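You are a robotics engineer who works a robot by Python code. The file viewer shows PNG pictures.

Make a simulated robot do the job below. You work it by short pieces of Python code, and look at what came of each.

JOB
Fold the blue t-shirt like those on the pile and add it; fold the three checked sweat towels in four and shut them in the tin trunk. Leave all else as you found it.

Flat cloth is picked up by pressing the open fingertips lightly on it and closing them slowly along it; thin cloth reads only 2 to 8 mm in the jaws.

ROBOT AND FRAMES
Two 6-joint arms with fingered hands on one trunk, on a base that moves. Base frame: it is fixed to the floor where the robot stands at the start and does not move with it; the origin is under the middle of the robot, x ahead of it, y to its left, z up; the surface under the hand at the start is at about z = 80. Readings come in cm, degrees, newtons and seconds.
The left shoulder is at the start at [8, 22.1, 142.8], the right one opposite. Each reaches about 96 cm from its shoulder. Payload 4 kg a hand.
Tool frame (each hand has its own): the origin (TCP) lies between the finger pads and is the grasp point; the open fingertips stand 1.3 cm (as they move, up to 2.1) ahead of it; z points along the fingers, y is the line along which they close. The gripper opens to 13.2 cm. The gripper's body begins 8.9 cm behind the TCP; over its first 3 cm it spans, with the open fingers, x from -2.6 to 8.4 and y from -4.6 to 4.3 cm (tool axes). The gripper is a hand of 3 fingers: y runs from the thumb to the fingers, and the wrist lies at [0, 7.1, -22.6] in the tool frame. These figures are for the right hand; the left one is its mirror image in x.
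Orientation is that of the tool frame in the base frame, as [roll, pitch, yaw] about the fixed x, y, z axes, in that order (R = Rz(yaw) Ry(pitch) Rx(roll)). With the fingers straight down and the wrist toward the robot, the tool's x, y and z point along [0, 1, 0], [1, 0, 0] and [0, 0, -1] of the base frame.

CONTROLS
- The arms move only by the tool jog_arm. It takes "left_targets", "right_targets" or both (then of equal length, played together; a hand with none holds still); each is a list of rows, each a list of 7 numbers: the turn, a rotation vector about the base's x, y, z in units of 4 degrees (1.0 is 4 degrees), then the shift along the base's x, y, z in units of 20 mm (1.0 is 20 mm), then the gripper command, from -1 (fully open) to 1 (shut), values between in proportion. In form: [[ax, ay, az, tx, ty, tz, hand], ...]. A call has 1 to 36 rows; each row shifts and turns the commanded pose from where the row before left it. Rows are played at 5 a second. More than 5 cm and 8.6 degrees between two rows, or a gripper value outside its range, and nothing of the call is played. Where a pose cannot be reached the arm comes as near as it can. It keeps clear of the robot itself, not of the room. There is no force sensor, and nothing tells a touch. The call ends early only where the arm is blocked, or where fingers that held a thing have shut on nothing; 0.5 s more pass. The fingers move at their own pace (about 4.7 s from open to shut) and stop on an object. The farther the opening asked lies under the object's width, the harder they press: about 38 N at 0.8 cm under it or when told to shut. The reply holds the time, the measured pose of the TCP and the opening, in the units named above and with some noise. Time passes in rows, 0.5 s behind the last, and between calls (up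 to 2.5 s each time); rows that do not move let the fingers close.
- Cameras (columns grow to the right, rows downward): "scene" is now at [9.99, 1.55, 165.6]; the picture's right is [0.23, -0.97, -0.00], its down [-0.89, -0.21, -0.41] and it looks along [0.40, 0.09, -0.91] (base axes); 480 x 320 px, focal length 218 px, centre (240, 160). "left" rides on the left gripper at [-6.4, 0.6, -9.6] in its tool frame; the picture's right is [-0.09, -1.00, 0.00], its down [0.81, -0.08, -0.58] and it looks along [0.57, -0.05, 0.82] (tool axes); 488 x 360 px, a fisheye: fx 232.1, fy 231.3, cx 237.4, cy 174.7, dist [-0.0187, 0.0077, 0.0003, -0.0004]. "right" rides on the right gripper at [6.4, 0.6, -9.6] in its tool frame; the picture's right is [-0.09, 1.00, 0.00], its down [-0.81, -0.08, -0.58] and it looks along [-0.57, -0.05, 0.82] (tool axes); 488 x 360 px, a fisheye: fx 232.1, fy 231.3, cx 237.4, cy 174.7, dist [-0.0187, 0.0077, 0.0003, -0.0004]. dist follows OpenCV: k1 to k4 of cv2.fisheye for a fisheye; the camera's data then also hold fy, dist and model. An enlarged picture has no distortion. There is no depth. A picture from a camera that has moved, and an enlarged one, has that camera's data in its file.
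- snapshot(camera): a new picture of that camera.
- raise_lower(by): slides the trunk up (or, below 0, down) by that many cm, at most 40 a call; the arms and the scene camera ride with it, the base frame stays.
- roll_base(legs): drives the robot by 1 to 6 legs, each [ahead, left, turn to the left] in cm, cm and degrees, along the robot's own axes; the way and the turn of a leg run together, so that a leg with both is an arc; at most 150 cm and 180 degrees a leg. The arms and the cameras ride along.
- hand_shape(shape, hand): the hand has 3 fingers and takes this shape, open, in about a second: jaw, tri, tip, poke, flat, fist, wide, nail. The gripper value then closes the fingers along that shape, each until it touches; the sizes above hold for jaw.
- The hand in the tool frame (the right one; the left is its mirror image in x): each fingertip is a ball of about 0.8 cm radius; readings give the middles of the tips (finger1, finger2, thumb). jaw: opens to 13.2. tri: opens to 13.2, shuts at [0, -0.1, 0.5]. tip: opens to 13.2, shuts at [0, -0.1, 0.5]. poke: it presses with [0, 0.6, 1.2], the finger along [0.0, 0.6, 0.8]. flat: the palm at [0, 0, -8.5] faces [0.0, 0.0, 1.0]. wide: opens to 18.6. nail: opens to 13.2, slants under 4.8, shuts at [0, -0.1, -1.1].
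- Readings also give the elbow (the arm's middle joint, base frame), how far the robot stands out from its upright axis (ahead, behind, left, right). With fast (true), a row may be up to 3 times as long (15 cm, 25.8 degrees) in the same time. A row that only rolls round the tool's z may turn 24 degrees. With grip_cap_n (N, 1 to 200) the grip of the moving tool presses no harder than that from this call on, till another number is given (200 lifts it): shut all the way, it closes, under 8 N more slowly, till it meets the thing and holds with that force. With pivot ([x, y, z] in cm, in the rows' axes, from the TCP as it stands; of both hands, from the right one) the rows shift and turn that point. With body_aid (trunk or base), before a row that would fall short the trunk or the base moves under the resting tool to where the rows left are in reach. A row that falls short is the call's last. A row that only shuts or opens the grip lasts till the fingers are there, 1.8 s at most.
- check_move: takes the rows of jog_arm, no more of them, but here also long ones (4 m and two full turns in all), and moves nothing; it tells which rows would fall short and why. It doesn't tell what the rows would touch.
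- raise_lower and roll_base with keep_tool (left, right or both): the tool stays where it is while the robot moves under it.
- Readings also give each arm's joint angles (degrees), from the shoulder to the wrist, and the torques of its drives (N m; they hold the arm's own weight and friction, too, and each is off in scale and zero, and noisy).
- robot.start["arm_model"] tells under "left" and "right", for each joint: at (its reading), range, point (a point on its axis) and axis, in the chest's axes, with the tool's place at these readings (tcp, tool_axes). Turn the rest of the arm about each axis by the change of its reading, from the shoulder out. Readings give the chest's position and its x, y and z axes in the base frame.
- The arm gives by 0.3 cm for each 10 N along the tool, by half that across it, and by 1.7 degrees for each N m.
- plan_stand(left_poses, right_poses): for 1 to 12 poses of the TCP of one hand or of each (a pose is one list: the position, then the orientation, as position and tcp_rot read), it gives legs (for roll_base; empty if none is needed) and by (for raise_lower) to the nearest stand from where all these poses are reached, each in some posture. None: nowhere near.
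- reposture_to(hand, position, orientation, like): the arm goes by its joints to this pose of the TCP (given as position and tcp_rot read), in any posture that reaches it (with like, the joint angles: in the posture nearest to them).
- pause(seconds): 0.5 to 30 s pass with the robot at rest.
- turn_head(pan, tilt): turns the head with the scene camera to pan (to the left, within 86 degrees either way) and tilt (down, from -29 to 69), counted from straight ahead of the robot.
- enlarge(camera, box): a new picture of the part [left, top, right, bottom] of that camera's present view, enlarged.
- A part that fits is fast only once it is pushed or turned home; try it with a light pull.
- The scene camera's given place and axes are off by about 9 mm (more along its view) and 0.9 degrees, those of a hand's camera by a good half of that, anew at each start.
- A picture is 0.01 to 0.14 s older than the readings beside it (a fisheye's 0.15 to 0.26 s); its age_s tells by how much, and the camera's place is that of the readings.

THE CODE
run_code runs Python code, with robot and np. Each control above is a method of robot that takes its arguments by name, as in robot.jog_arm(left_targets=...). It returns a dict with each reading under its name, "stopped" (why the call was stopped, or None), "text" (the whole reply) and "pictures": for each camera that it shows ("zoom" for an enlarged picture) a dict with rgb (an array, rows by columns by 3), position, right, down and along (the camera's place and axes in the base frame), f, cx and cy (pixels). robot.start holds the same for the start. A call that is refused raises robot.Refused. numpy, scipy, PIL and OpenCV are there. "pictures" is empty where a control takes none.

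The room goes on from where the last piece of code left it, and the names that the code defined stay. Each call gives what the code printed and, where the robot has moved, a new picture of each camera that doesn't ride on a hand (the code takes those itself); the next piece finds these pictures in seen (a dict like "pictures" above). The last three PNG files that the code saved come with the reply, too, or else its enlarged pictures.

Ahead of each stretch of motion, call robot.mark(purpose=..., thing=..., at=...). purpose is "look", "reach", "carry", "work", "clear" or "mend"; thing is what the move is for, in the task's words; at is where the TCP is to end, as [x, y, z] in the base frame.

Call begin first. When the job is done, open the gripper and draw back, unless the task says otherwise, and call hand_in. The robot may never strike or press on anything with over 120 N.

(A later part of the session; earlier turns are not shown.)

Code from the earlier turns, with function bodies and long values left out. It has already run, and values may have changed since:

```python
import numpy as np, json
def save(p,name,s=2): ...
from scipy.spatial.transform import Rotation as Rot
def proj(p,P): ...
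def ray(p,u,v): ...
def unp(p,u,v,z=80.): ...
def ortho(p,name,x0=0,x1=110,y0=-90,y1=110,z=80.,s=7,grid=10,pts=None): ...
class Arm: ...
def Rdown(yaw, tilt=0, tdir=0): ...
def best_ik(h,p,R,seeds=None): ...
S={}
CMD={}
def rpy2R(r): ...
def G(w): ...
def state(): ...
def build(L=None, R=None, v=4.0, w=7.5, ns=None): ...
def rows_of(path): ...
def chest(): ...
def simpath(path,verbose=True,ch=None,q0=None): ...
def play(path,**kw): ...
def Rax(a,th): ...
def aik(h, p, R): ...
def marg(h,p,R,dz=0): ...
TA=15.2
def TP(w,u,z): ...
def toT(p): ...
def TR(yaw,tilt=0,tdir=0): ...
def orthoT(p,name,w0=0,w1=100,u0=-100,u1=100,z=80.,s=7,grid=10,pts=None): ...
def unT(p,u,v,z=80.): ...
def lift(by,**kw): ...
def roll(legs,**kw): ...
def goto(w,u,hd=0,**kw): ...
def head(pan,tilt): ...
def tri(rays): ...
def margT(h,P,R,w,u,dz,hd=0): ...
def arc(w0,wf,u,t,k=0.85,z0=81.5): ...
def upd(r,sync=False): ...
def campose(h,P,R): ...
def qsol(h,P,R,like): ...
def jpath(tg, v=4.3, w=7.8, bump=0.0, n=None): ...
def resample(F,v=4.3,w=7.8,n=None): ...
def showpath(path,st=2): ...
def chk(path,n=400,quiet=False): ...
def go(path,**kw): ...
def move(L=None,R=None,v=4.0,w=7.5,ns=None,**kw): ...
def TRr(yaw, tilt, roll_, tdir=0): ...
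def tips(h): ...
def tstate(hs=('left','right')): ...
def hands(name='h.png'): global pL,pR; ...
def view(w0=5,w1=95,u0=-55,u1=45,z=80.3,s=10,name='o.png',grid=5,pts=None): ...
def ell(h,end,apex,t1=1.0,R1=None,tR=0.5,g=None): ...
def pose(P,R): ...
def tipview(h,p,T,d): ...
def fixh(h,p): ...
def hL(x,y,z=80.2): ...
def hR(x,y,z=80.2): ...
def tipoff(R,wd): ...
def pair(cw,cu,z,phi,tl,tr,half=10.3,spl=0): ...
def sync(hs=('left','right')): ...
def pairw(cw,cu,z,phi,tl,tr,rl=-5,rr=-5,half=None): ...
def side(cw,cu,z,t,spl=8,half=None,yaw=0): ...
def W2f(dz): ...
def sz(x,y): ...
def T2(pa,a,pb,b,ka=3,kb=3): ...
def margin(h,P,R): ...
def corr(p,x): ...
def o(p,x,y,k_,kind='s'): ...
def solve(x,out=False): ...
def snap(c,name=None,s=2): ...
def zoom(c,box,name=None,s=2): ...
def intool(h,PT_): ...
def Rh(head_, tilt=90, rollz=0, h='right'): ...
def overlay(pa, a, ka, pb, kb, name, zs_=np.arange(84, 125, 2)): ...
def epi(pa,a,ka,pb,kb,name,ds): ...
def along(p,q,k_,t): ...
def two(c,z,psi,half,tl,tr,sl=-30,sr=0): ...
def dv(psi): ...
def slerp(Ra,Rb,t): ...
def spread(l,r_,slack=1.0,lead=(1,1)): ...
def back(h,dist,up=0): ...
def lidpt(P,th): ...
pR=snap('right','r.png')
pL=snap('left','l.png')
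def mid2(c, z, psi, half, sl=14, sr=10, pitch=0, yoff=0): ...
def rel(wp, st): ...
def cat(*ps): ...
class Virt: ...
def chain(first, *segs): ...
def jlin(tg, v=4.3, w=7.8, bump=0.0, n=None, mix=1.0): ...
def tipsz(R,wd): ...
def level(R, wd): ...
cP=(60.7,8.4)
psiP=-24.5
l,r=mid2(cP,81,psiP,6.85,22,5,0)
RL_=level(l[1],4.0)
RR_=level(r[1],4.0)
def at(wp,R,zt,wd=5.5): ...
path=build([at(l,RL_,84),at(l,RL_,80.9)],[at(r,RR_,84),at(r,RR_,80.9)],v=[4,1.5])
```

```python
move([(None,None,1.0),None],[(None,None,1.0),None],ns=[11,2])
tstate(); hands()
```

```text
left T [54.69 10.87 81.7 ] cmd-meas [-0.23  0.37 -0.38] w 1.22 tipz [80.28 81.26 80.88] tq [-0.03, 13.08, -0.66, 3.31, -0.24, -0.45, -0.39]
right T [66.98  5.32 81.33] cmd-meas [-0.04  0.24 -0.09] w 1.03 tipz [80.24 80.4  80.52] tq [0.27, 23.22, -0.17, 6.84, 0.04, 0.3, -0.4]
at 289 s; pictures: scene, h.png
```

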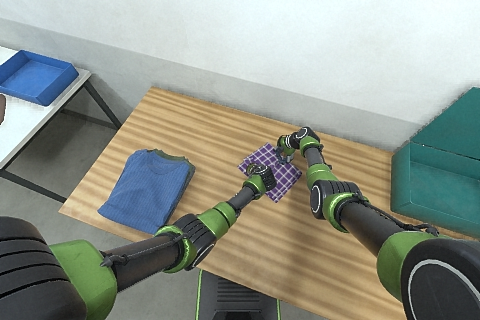

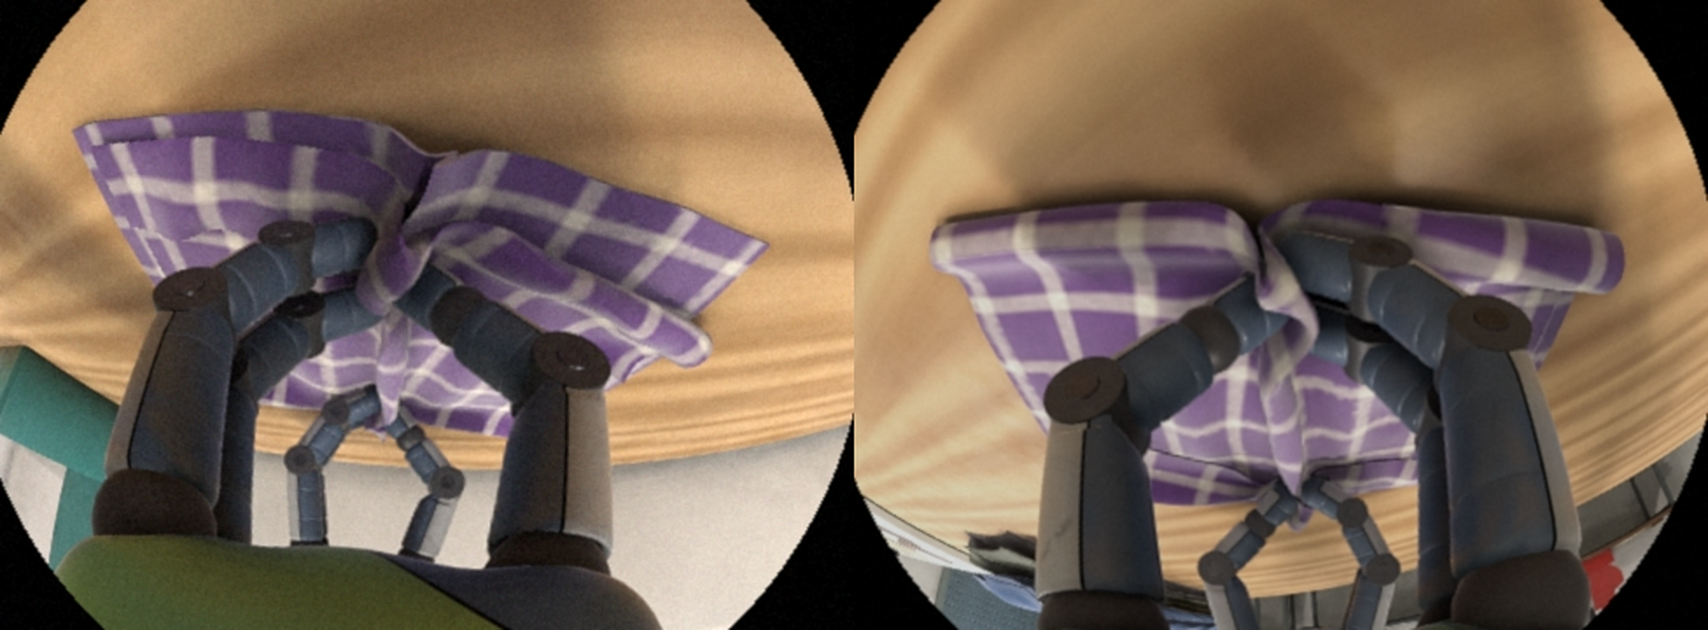

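```python
robot.mark(purpose='work',thing='purple sweat towel',at=[float(x) for x in TP(60.7,8.4,100)])
a,b=CMD['left'][0].copy(),CMD['right'][0].copy()
move([(a+[0,0,4],None,None),(a+[0,0,19],None,None)],[(b+[0,0,4],None,None),(b+[0,0,19],None,None)],v=[1.4,2.5])
tstate(); hands(); zz=zoom('scene',[220,100,350,210],'z.png',2)
```

```text
left T [ 54.65  10.95 100.28] cmd-meas [-0.19  0.29  0.04] w 1.18 tipz [98.87 99.76 99.46] tq [0.36, 17.21, -0.76, 7.27, -0.46, -0.3, -0.2]
right T [ 66.98   5.26 100.15] cmd-meas [-0.05  0.3   0.09] w 0.99 tipz [99.06 99.23 99.34] tq [0.39, 24.85, -0.57, 9.95, 0.1, 0.23, -0.36]
at 293 s; pictures: scene, h.png, z.png
```

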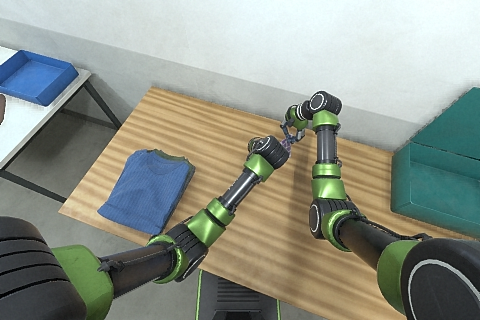

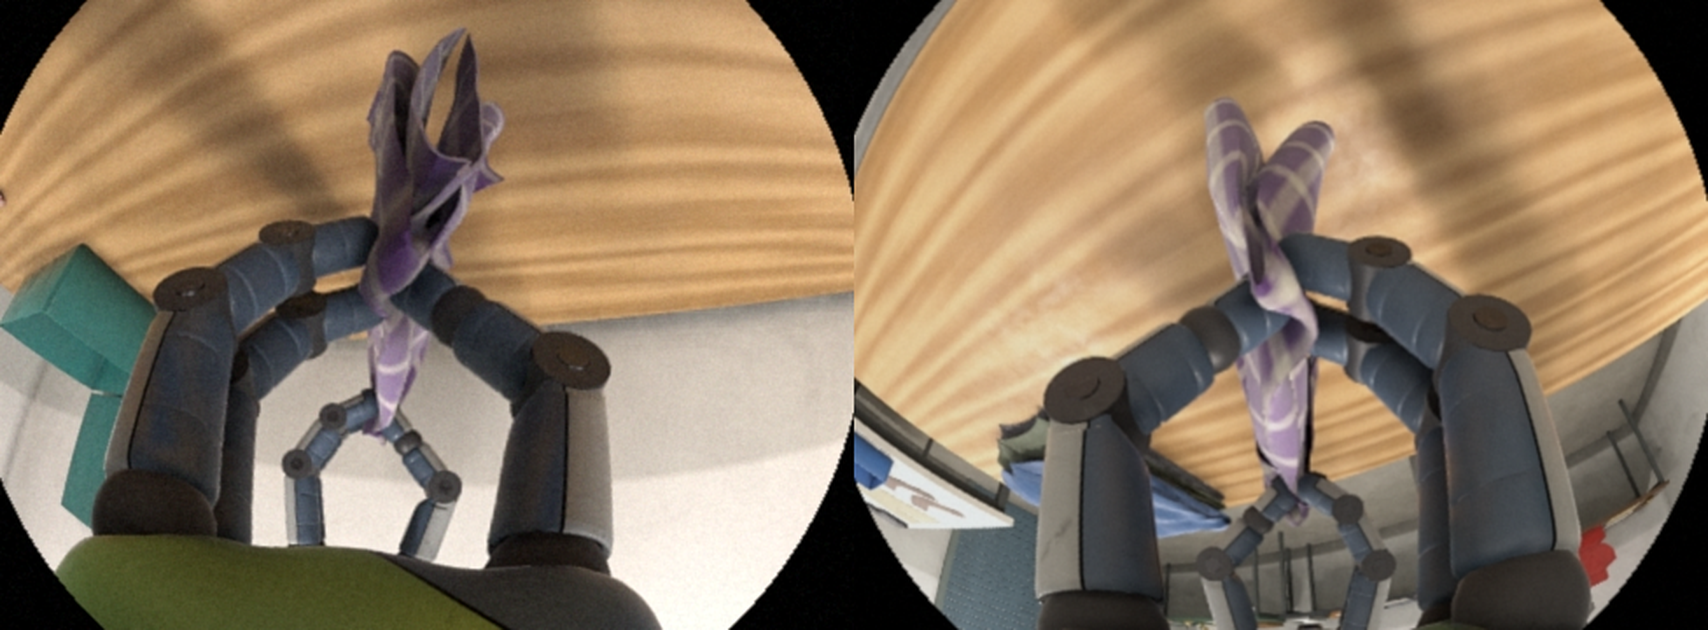

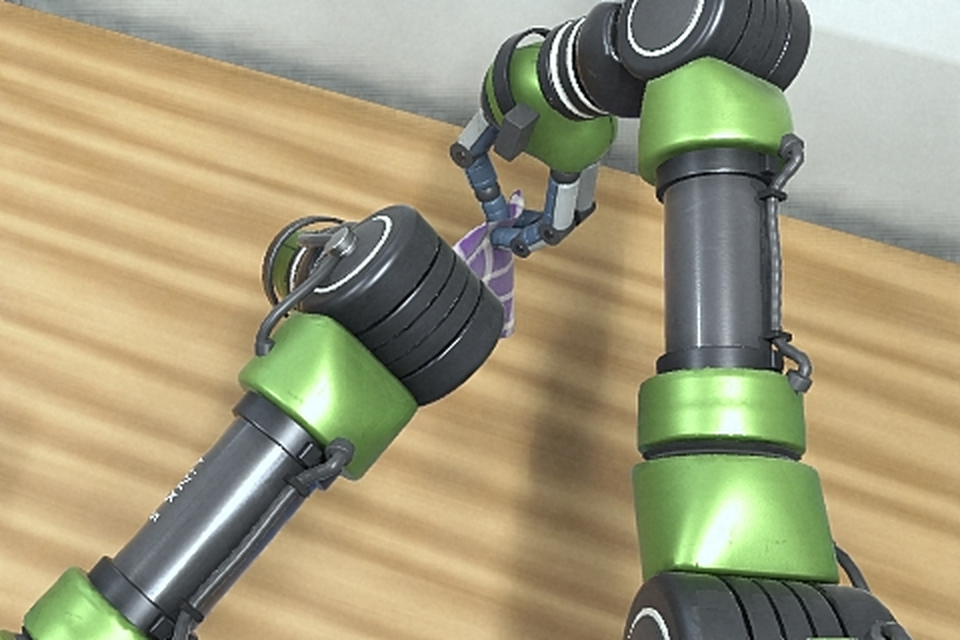

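```python
def pair(c,z,psi,pitch,spl=13.5,half=6.85):
    return mid2(c,z,psi,half,spl,spl,pitch)
way=[(76,112,25),(84,96,30),(79,92.5,28),(74,87.5,25),(70.5,83.2,20)]
res=[]
for ub in range(-66,-30,4):
  for hd in (-30,-20,-10,0,10):
    for dz in (-4,0,3,6,10):
        m=[]
        for w_,z_,p_ in way:
            a,b=pair((w_,-66),z_,-90,p_)
            m.append((margT('left',a[0],a[1],2.5,ub,dz,hd),margT('right',b[0],b[1],2.5,ub,dz,hd)))
        m=np.array(m); res.append((m.min(),m[1:].min(),ub,hd,dz,m.round().astype(int).tolist()))
res.sort(key=lambda x:-x[0])
for x in res[:12]: print(x)
res.sort(key=lambda x:-x[1])
for x in res[:6]: print(x)
```

```text
(np.float64(8.01003424541014), np.float64(10.525845839092167), -34, -10, -4, [[35, 8], [11, 29], [28, 37], [33, 37], [31, 36]])
(np.float64(6.954128140124908), np.float64(16.396654650369967), -38, -10, 0, [[34, 7], [16, 25], [30, 38], [33, 41], [30, 40]])
(np.float64(5.612978423662213), np.float64(6.075666135665209), -38, -20, -4, [[29, 6], [47, 6], [50, 31], [55, 36], [54, 34]])
(np.float64(4.99645993758898), np.float64(21.16127506895097), -42, -10, 3, [[31, 5], [21, 21], [32, 35], [34, 39], [31, 37]])
(np.float64(4.137592331019704), np.float64(28.919157032901772), -38, -10, -4, [[31, 4], [29, 34], [39, 30], [43, 31], [42, 30]])
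(np.float64(2.867000092454532), np.float64(30.53505236910825), -42, -10, 0, [[29, 3], [31, 31], [40, 33], [43, 34], [40, 33]])
(np.float64(2.835290027182026), np.float64(2.835290027182026), -66, 0, 10, [[5, 6], [17, 15], [3, 4], [14, 16], [16, 18]])
(np.float64(2.7147761259692516), np.float64(12.584543846646412), -46, -10, 6, [[29, 3], [23, 13], [33, 29], [34, 33], [29, 30]])
(np.float64(2.5728264444402384), np.float64(2.5728264444402384), -66, 0, -4, [[5, 5], [3, 3], [4, 5], [6, 7], [7, 8]])
(np.float64(2.0715033272933283), np.float64(2.0715033272933283), -66, 0, 0, [[5, 5], [2, 2], [4, 5], [7, 7], [8, 8]])
(np.float64(1.6344711686458027), np.float64(17.116235175525638), -42, -20, -4, [[25, 2], [41, 17], [43, 30], [49, 29], [50, 27]])
(np.float64(1.3935753268580697), np.float64(1.3935753268580697), -66, 0, 3, [[5, 6], [1, 2], [4, 5], [7, 7], [8, 8]])
(np.float64(2.867000092454532), np.float64(30.53505236910825), -42, -10, 0, [[29, 3], [31, 31], [40, 33], [43, 34], [40, 33]])
(np.float64(4.137592331019704), np.float64(28.919157032901772), -38, -10, -4, [[31, 4], [29, 34], [39, 30], [43, 31], [42, 30]])
(np.float64(-3.7600593758812693), np.float64(26.589920167022342), -50, -10, 3, [[22, -4], [40, 28], [47, 27], [49, 28], [46, 27]])
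(np.float64(0.6368873808903288), np.float64(25.8159393220674), -46, -10, 3, [[27, 1], [32, 26], [41, 36], [43, 37], [40, 35]])
(np.float64(-1.1976879416666861), np.float64(25.706552232698897), -46, -10, 0, [[25, -1], [39, 31], [47, 26], [50, 27], [48, 26]])
(np.float64(0.36502540170764064), np.float64(23.97550413877562), -42, -10, -4, [[27, 0], [39, 27], [48, 24], [51, 25], [50, 24]])
at 293 s; pictures: none, as the robot has not moved
```

```python
def ppath(keys,v=4.0,w=7.0,g=None):
    # keys: list of (cw,cu,z,psi,half,sl,sr,pitch); starts from the commanded poses, whose offset fades over the first leg
    keys=[np.array(k,float) for k in keys]; out=None
    f=lambda k:mid2(k[:2],k[2],k[3],k[4],k[5],k[6],k[7])
    with Virt():
        for i in range(len(keys)-1):
            k0,k1=keys[i],keys[i+1]; F={}
            for j,h in enumerate(('left','right')):
                p0=f(k0)[j]; dp=CMD[h][0]-p0[0]; dr=Rot.from_matrix(CMD[h][1]@p0[1].T).as_rotvec()
                def fn(t,j=j,dp=dp,dr=dr,k0=k0,k1=k1,g0=CMD[h][2]):
                    p=f(k0+(k1-k0)*t)[j]
                    return [p[0]+dp*(1-t),Rot.from_rotvec(dr*(1-t)).as_matrix()@p[1],g0]
                F[h]=fn
            seg=resample(F,v[i] if np.ndim(v) else v,w)
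            for h in seg: CMD[h]=list(seg[h][-1])
            out=seg if out is None else cat(out,seg)
    return out
def baseT(): 
    x,y,h=S['robot x, y, heading']; p=toT([x,y,0]); return p[0],p[1],h-TA
def relc(c,psi,st):
    bw,bu,bh=baseT(); Q=Rax([0,0,1],np.radians(bh-st[3]))[:2,:2]
    return np.array([bw,bu])+Q@(np.array(c)-st[:2]),psi+bh-st[3]
stT=(2.5,-42,10,-10)
c1,ps1=relc((76,-66),-90,stT); print(c1,ps1)
path=ppath([(*cP,100.3,psiP,6.85,22,5,0),(*c1,112,ps1,6.85,13.5,13.5,27)],v=3.2,w=6)
simpath(path)
robot.mark(purpose='carry',thing='purple sweat towel',at=[float(x) for x in TP(70.5,-66,83.2)])
if go(path):
    tstate(); hands(); zz=snap('scene','s.png',2)
```

```text
[78.33825773 19.2343586 ] -60.400000000000006
left rows 9 maxerr 0.00 bad [] qmin [ -39.   14.    0.   77.  -37.  -81. -134.] qmax [-25.  30.   0.  92. -32. -45. -93.] end [ -25.   30.    0.   77.  -32.  -45. -134.] step 6
right rows 9 maxerr 0.00 bad [] qmin [  3.  21.   0.  79.  32. -78. 136.] qmax [  6.  28.   0.  82.  36. -46. 160.] end [  3.  28.   0.  79.  32. -46. 160.] step 5
left T [ 75.11  24.84 111.93] cmd-meas [-0.15  0.35  0.07] w 1.1 tipz [110.04 110.88 111.53] tq [1.64, 24.69, -0.9, 7.92, -0.88, 0.29, -0.44]
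right T [ 81.82  13.03 111.93] cmd-meas [-0.1   0.24  0.07] w 0.99 tipz [110.46 110.92 111.54] tq [0.72, 27.52, -0.06, 10.12, -0.22, 0.56, -0.45]
at 297 s; pictures: scene, h.png, s.png
```

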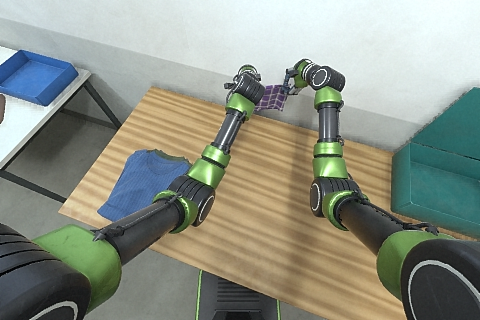

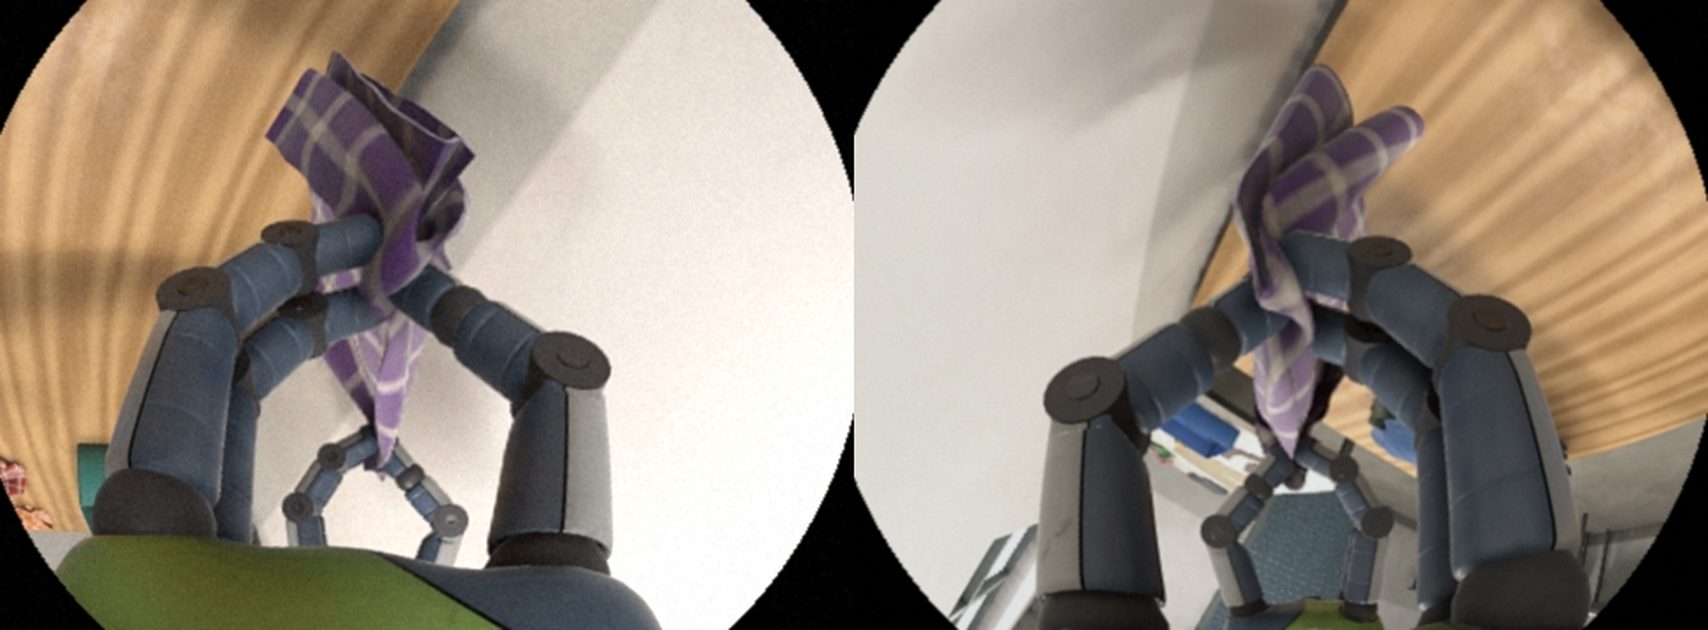

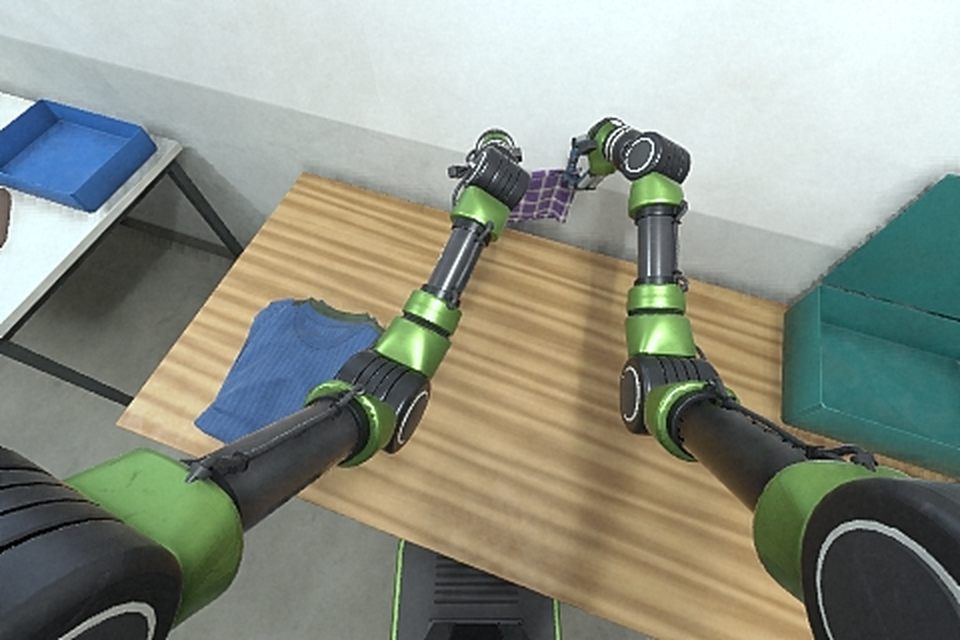

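```python
goto(2.5,-42,-10); tstate(); hands(); sc=snap('scene','s.png',2)
c_=proj(sc,np.array([TP(76,-66,104)]))[0]
zz=zoom('scene',[c_[0]-60,c_[1]-40,c_[0]+60,c_[1]+40],'z.png',3)
```

```text
base T [  2.  -41.4   0. ] -11.0
left T [ 75.25 -60.07 111.96] cmd-meas [0. 0. 0.] w 1.1 tipz [110.06 110.91 111.48] tq [1.12, 25.6, -0.37, 8.12, -0.84, 0.5, -0.34]
right T [ 75.08 -73.61 111.92] cmd-meas [0. 0. 0.] w 0.99 tipz [110.44 110.96 111.53] tq [1.93, 28.07, -0.2, 9.96, 0.03, 0.55, -0.15]
at 302 s; pictures: scene, h.png, s.png, z.png
```

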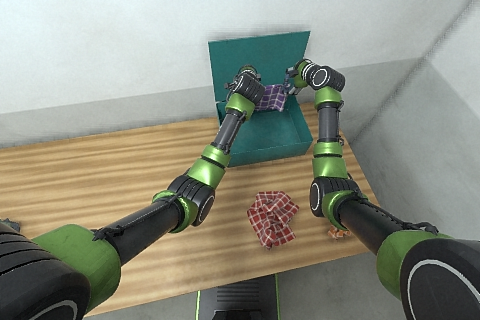

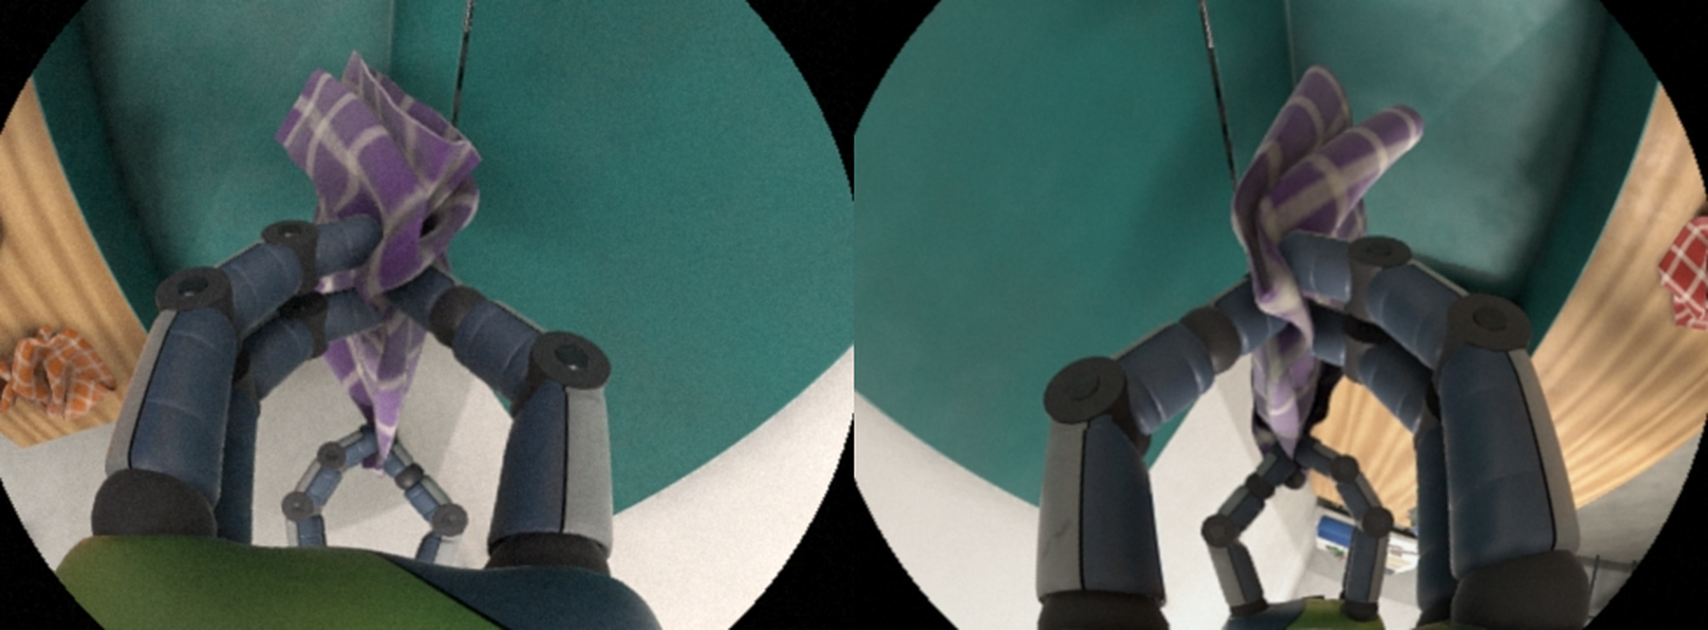

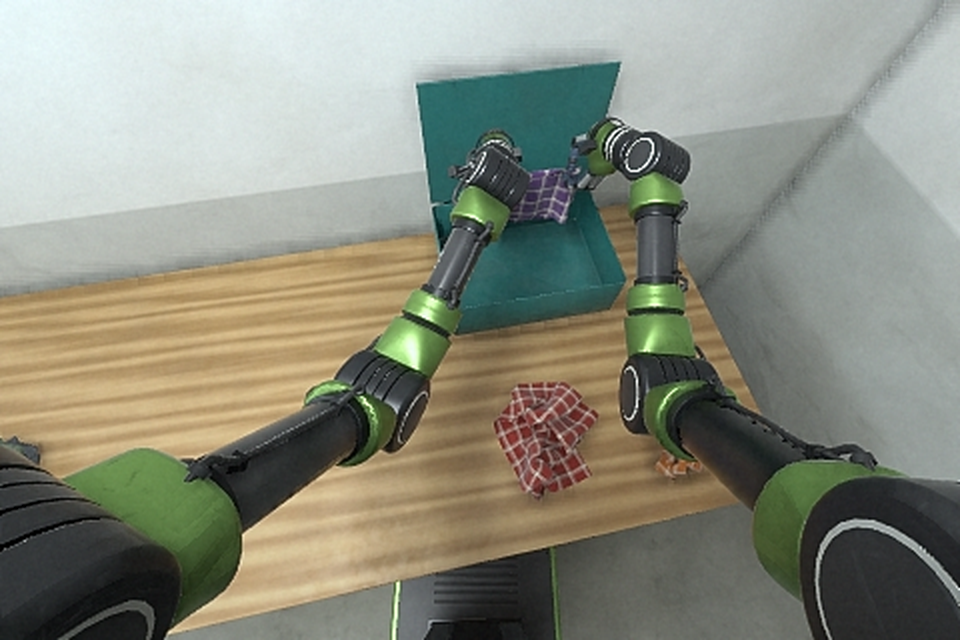

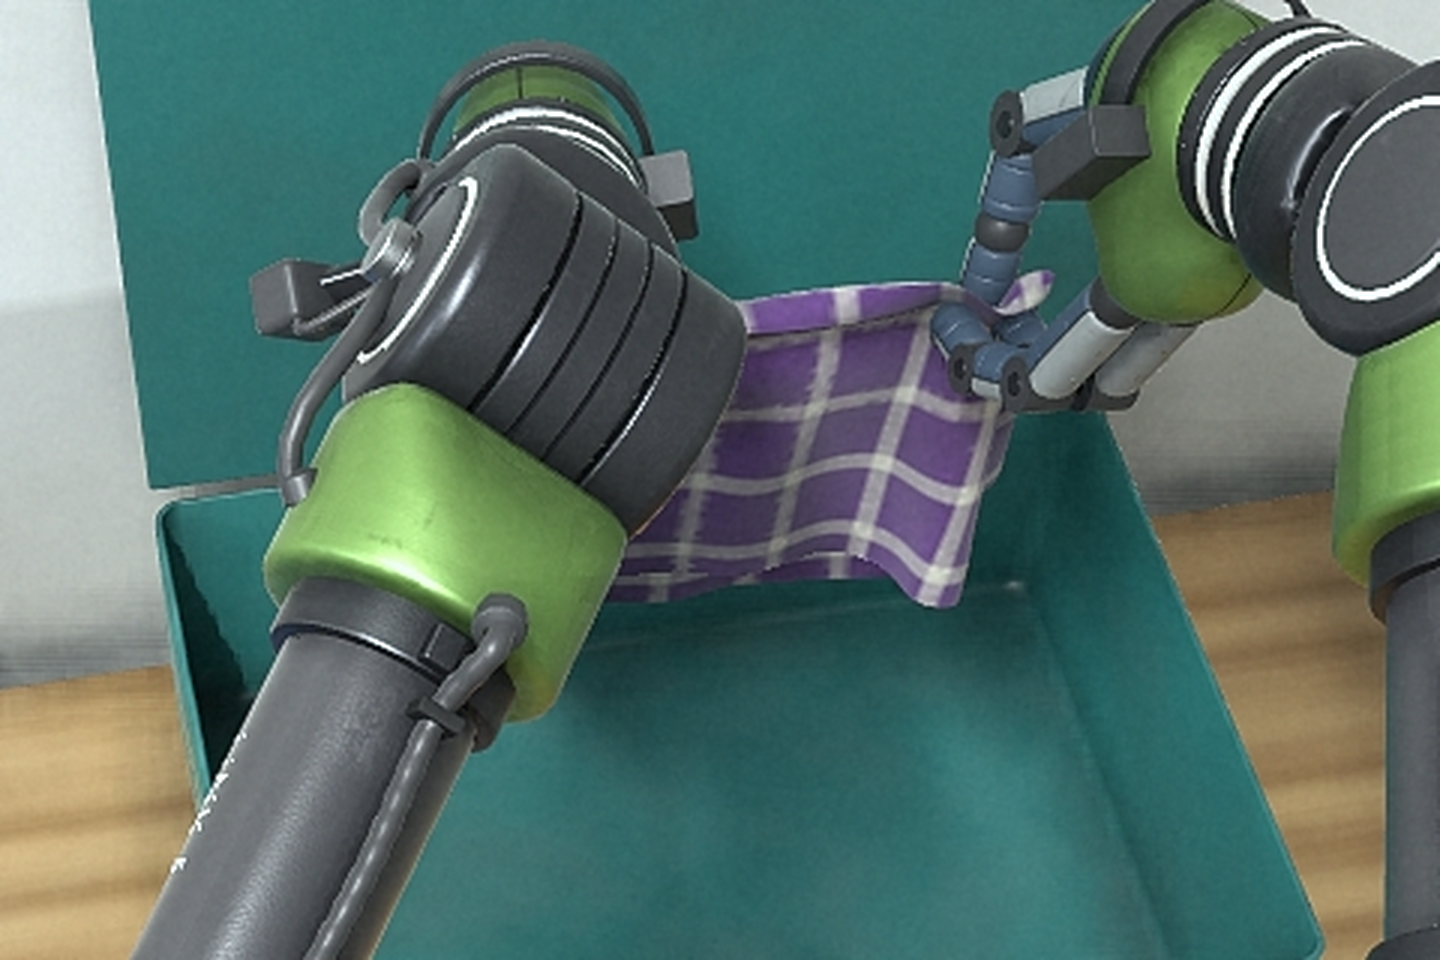

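```python
print(T2(zz,(940,603),pR,(1418-854,118),3,1.75))
for q in [(1318-854,66),(1418-854,118)]:
    print([along(pR,q,1.75,t) for t in (20,21.5,23)])
for q in [(356,52),(315,70),(277,132),(480,160)]:
    print([along(pL,q,1.75,t) for t in (20,22,24)])
print([along(zz,(640,598),3,t) for t in (96,98,100,102)])
print([along(zz,(840,575),3,t) for t in (96,98,100,102)])
# trunk rim check
for q in [(160,508),(1320,950)]: print(unT(zz,(q[0]+.5)/3-.5,(q[1]+.5)/3-.5,93.3).round(1))
print(unT(zz,1022/3,588/3,80.4))
```

```text
(array([ 73.6, -74. ,  98.6]), 0.11)
[array([ 78. , -77.1, 101. ]), array([ 78.6, -76.7,  99.6]), array([ 79.1, -76.3,  98.3])]
[array([ 73.3, -74.9, 100.5]), array([ 73.4, -74.3,  99.2]), array([ 73.6, -73.8,  97.8])]
[array([ 77.8, -55.4, 101.8]), array([ 78.4, -55.9,  99.9]), array([ 79.1, -56.3,  98.1])]
[array([ 75.9, -56.2, 101.5]), array([ 76.4, -56.7,  99.6]), array([ 76.8, -57.2,  97.7])]
[array([ 73.8, -58.8, 102. ]), array([ 74. , -59.6, 100.2]), array([ 74.2, -60.4,  98.4])]
[array([ 82.6, -59.9, 106.2]), array([ 83.7, -60.8, 104.8]), array([ 84.8, -61.8, 103.4])]
[array([ 73. , -62.1, 102.1]), array([ 74.3, -62.5, 100.6]), array([ 75.5, -62.9,  99.1]), array([ 76.7, -63.3,  97.6])]
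[array([ 71.8, -68.9, 103.3]), array([ 73. , -69.5, 101.8]), array([ 74.3, -70. , 100.3]), array([ 75.5, -70.6,  98.8])]
[ 88.3 -46.2  93.3]
[ 59.5 -85.6  93.3]
[ 88.3091512  -85.45889497  80.4       ]
at 302 s; pictures: none, as the robot has not moved
```

```python
lift(-9); tstate()
hf=np.linalg.norm(CMD['left'][0]-CMD['right'][0])/2; print(hf)
k0=(75.2,-66.8,103,-90.7,hf,13.5,13.5,27)
keys=[k0,(84.7,-66.1,94.8,-90,hf,11.5,11.5,30),(81,-66.1,93,-90,hf,11.5,11.5,30),(76.8,-66.1,89.3,-90,hf,11.5,11.5,27),(73.6,-66.1,85.9,-90,hf,11.5,11.5,22)]
path=ppath(keys,v=[2.6,1.4,1.5,1.5])
showpath(path,1); simpath(path)
if go(path):
    tstate(); hands(); zz=view(50,95,-95,-40,z=81,s=14)
```

```text
left T [ 75.32 -59.99 103.05] cmd-meas [0. 0. 0.] w 1.1 tipz [101.15 102.   102.57] tq [0.71, 25.93, -0.86, 8.82, -0.51, 0.46, -0.18]
right T [ 75.15 -73.43 102.97] cmd-meas [0. 0. 0.] w 0.99 tipz [101.49 102.   102.58] tq [1.1, 27.29, -0.7, 10.48, 0.2, 0.37, -0.18]
6.723399437784429
left [[77, -60, 101], [79, -60, 100], [81, -60, 98], [83, -59, 96], [85, -59, 95], [83, -59, 94], [82, -59, 94], [81, -59, 93], [80, -59, 92], [79, -59, 91], [78, -59, 90], [77, -59, 89], [76, -59, 88], [75, -59, 88], [74, -59, 87], [74, -59, 86]]
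right [[77, -73, 101], [79, -73, 100], [81, -73, 98], [83, -73, 96], [85, -73, 95], [83, -73, 94], [82, -73, 94], [81, -73, 93], [80, -73, 92], [79, -73, 91], [78, -73, 90], [77, -73, 89], [76, -73, 88], [75, -73, 88], [74, -73, 87], [74, -73, 86]]
left rows 16 maxerr 0.01 bad [] qmin [ -26.   32.    0.   29.  -71.  -41. -130.] qmax [-21.  48.   0.  70. -35. -23. -92.] end [ -26.   32.    0.   47.  -54.  -30. -105.] step 19
right rows 16 maxerr 0.02 bad [] qmin [  1.  29.   0.  29.  35. -42. 115.] qmax [  3.  48.   0.  73.  70. -21. 156.] end [  2.  29.   0.  53.  47. -29. 138.] step 21
left T [ 73.58 -59.39  85.79] cmd-meas [0.02 0.01 0.11] w 1.03 tipz [84.19 84.77 85.26] tq [1.1, 24.72, 0.16, 7.26, -0.66, 0.04, -0.19]
right T [ 73.55 -72.82  85.83] cmd-meas [ 0.05 -0.    0.07] w 0.99 tipz [84.42 84.86 85.39] tq [0.35, 28.35, -0.62, 10.21, 0.26, 0.31, -0.41]
at 308 s; pictures: scene, h.png, o.png
```

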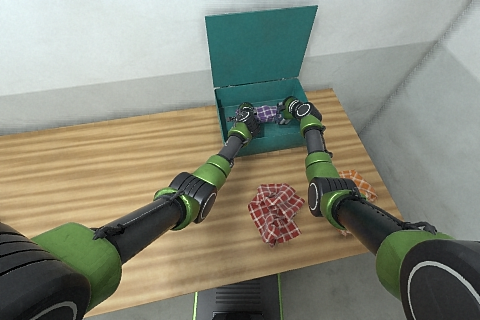

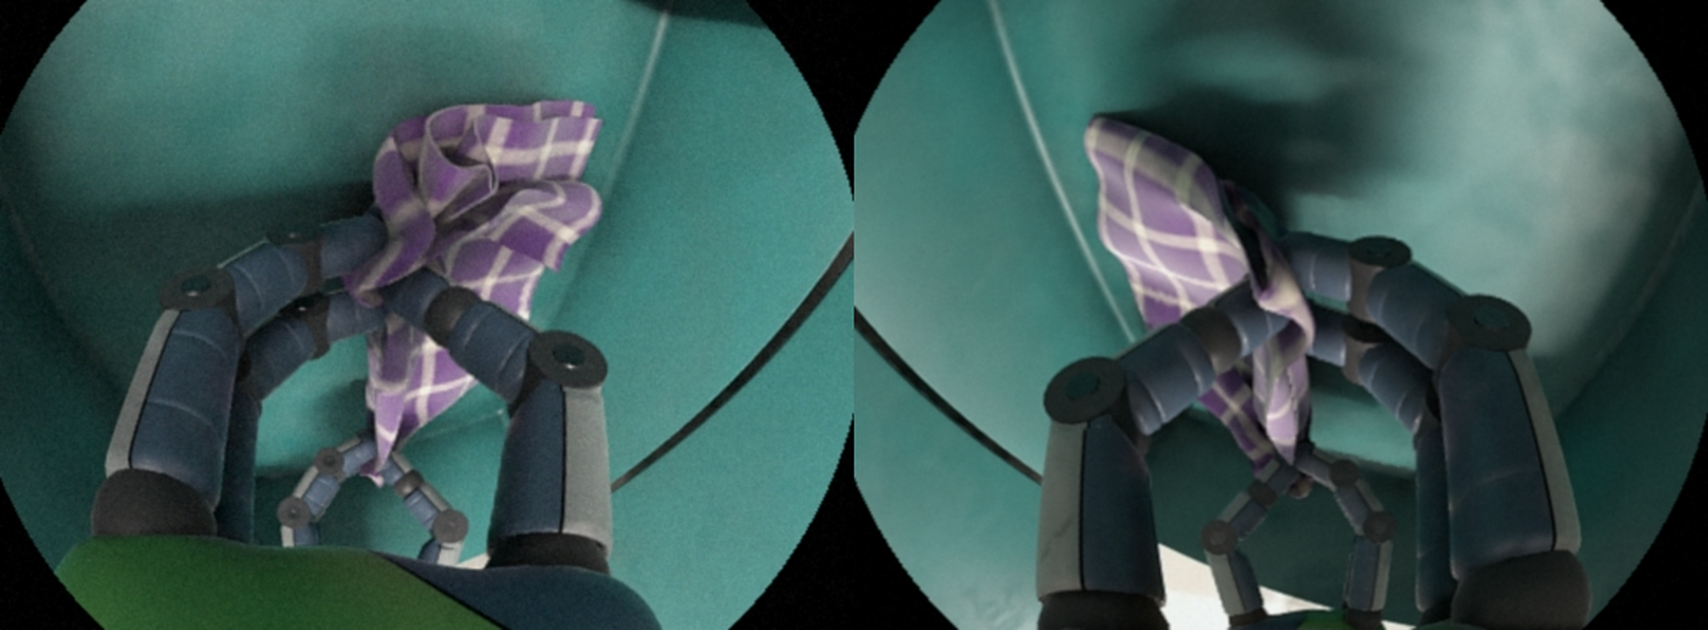

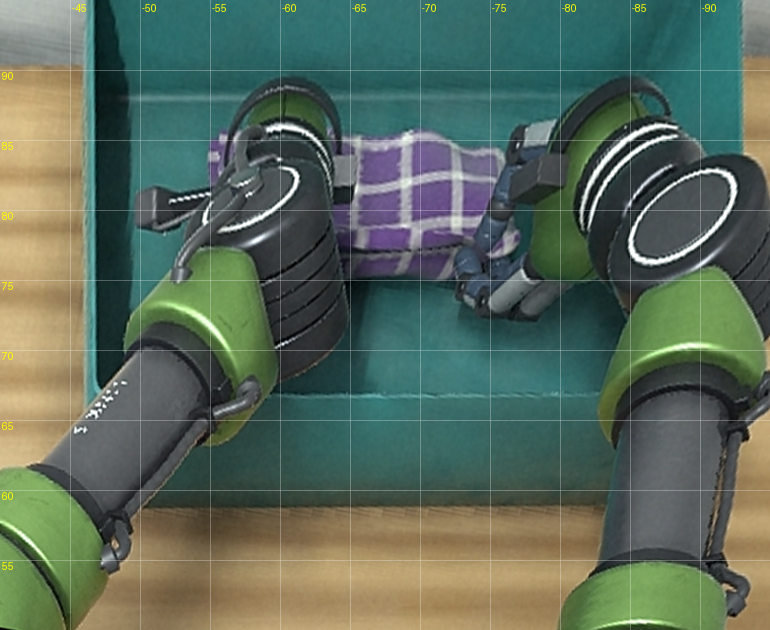

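```python
z1=zoom('left',[190,40,370,220],'z.png',2)
z2=zoom('right',[110,40,290,220],'z2.png',2)
```

```text
at 308 s; pictures: z.png, z2.png
```

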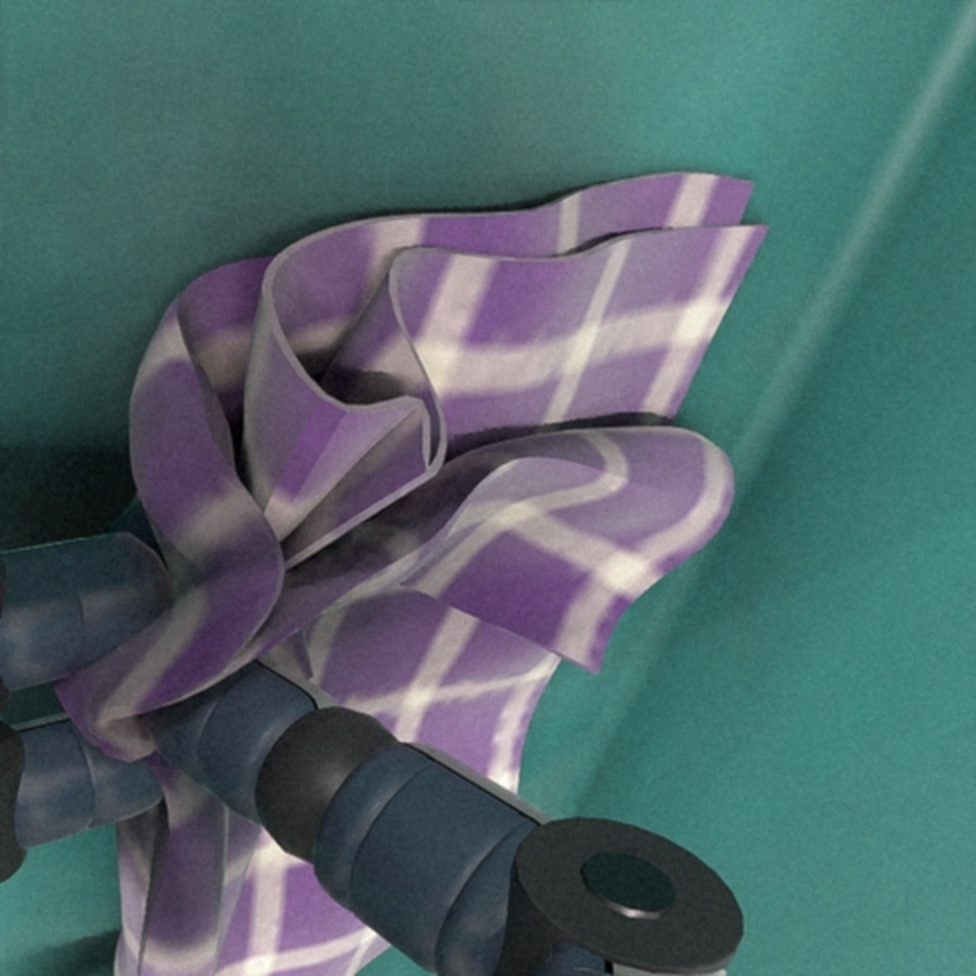

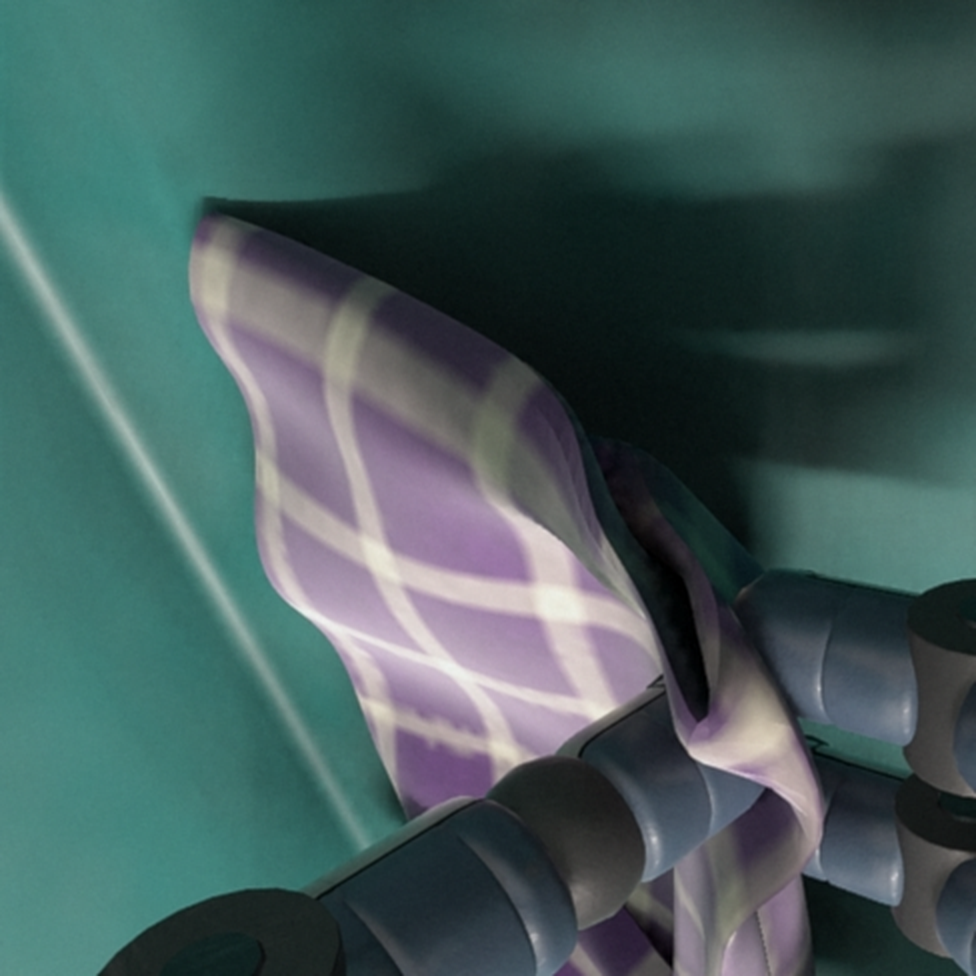

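```python
keys=[(73.6,-66.1,85.9,-90,hf,11.5,11.5,22),(71.3,-66.1,84.2,-90,hf,11.5,11.5,16),(69.6,-66.1,83.2,-90,hf,11.5,11.5,12)]
path=ppath(keys,v=[1.3,1.1])
if go(path):
    tstate(); hands(); zz=view(50,95,-95,-40,z=81,s=14); z1=zoom('left',[190,40,370,220],'z.png',2)
```

```text
left T [ 69.6  -59.4   83.11] cmd-meas [-0.    0.02  0.09] w 0.99 tipz [81.62 82.19 82.49] tq [0.3, 25.33, -0.43, 6.68, -0.36, -0.08, -0.35]
right T [ 69.54 -72.83  83.16] cmd-meas [0.06 0.01 0.04] w 0.99 tipz [81.83 82.26 82.61] tq [0.01, 25.97, -0.46, 10.34, -0.19, 0.3, -0.26]
at 310 s; pictures: scene, h.png, o.png, z.png
```

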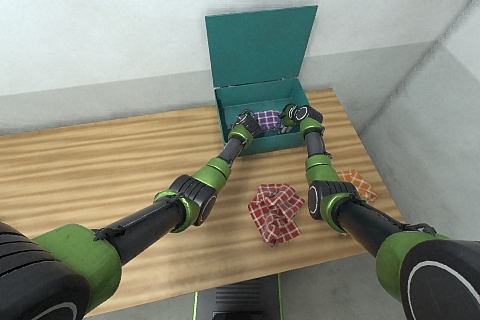

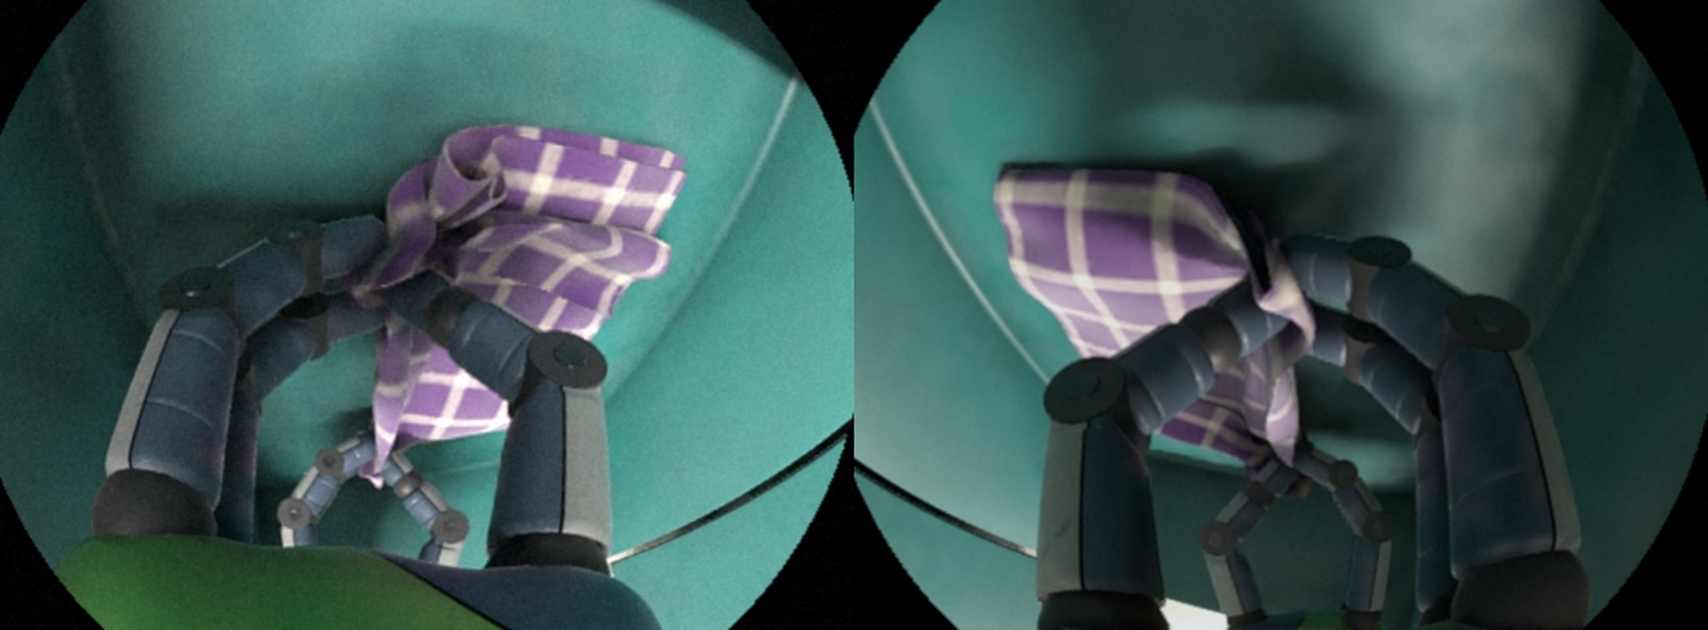

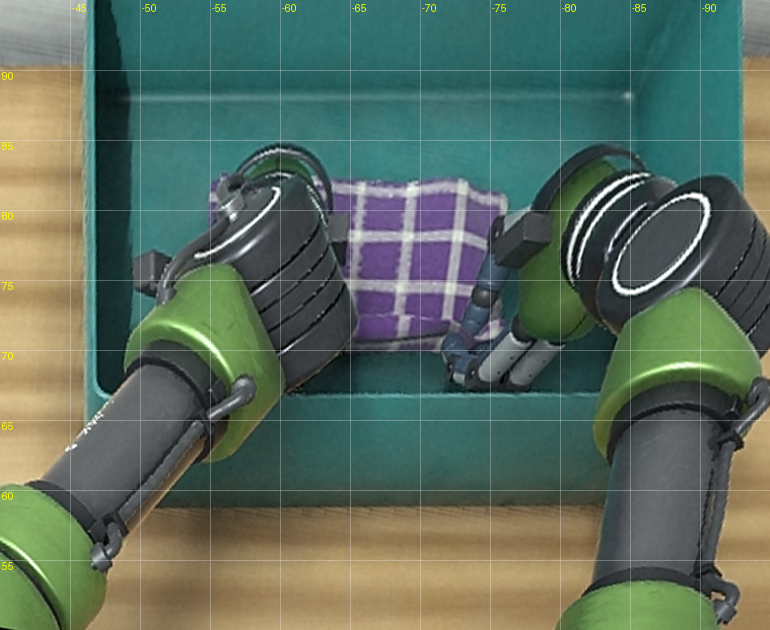

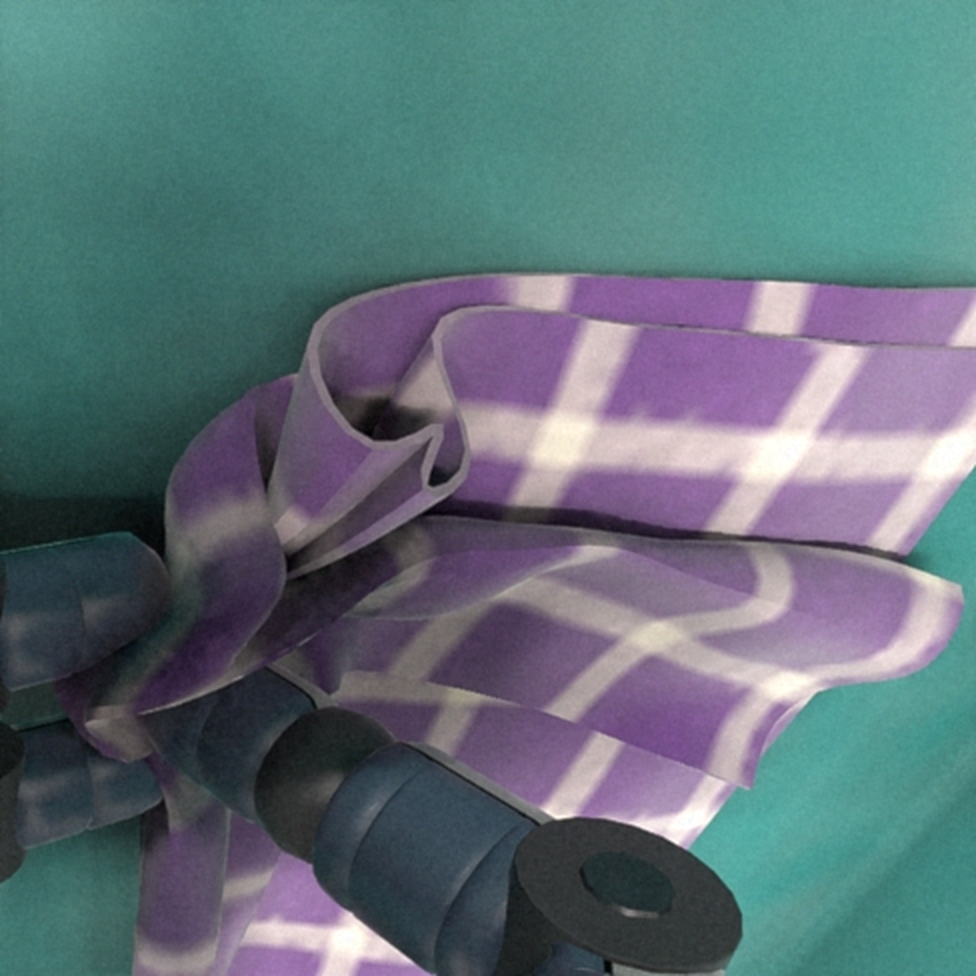

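```python
robot.mark(purpose='clear',thing='purple sweat towel',at=[float(x) for x in TP(70,-66,97)])
a,b=CMD['left'][0].copy(),CMD['right'][0].copy()
o1=TP(-0.9,0,0.2); o2=TP(-1.2,0,3.5); o3=TP(-0.5,0,9)
move([(a+o1,None,G(3.6)),(a+o2,None,None),(a+o3,None,None)],[(b+o1,None,G(3.6)),(b+o2,None,None),(b+o3,None,None)],v=[1,1.5,3],ns=[6,0,0])
tstate(); hands(); zz=view(50,95,-95,-40,z=81,s=14); z1=zoom('left',[150,20,370,240],'z.png',2)
```

```text
left T [ 69.13 -59.36  92.08] cmd-meas [-0.03 -0.01  0.12] w 3.46 tipz [89.88 90.48 91.48] tq [-0.36, 25.4, -1.38, 7.85, -0.21, 0.47, -0.14]
right T [ 69.07 -72.87  92.18] cmd-meas [0.03 0.05 0.02] w 3.5 tipz [90.18 90.49 91.52] tq [-0.57, 26.53, 0.19, 10.44, 0.45, 0.16, -0.07]
at 313 s; pictures: scene, h.png, o.png, z.png
```

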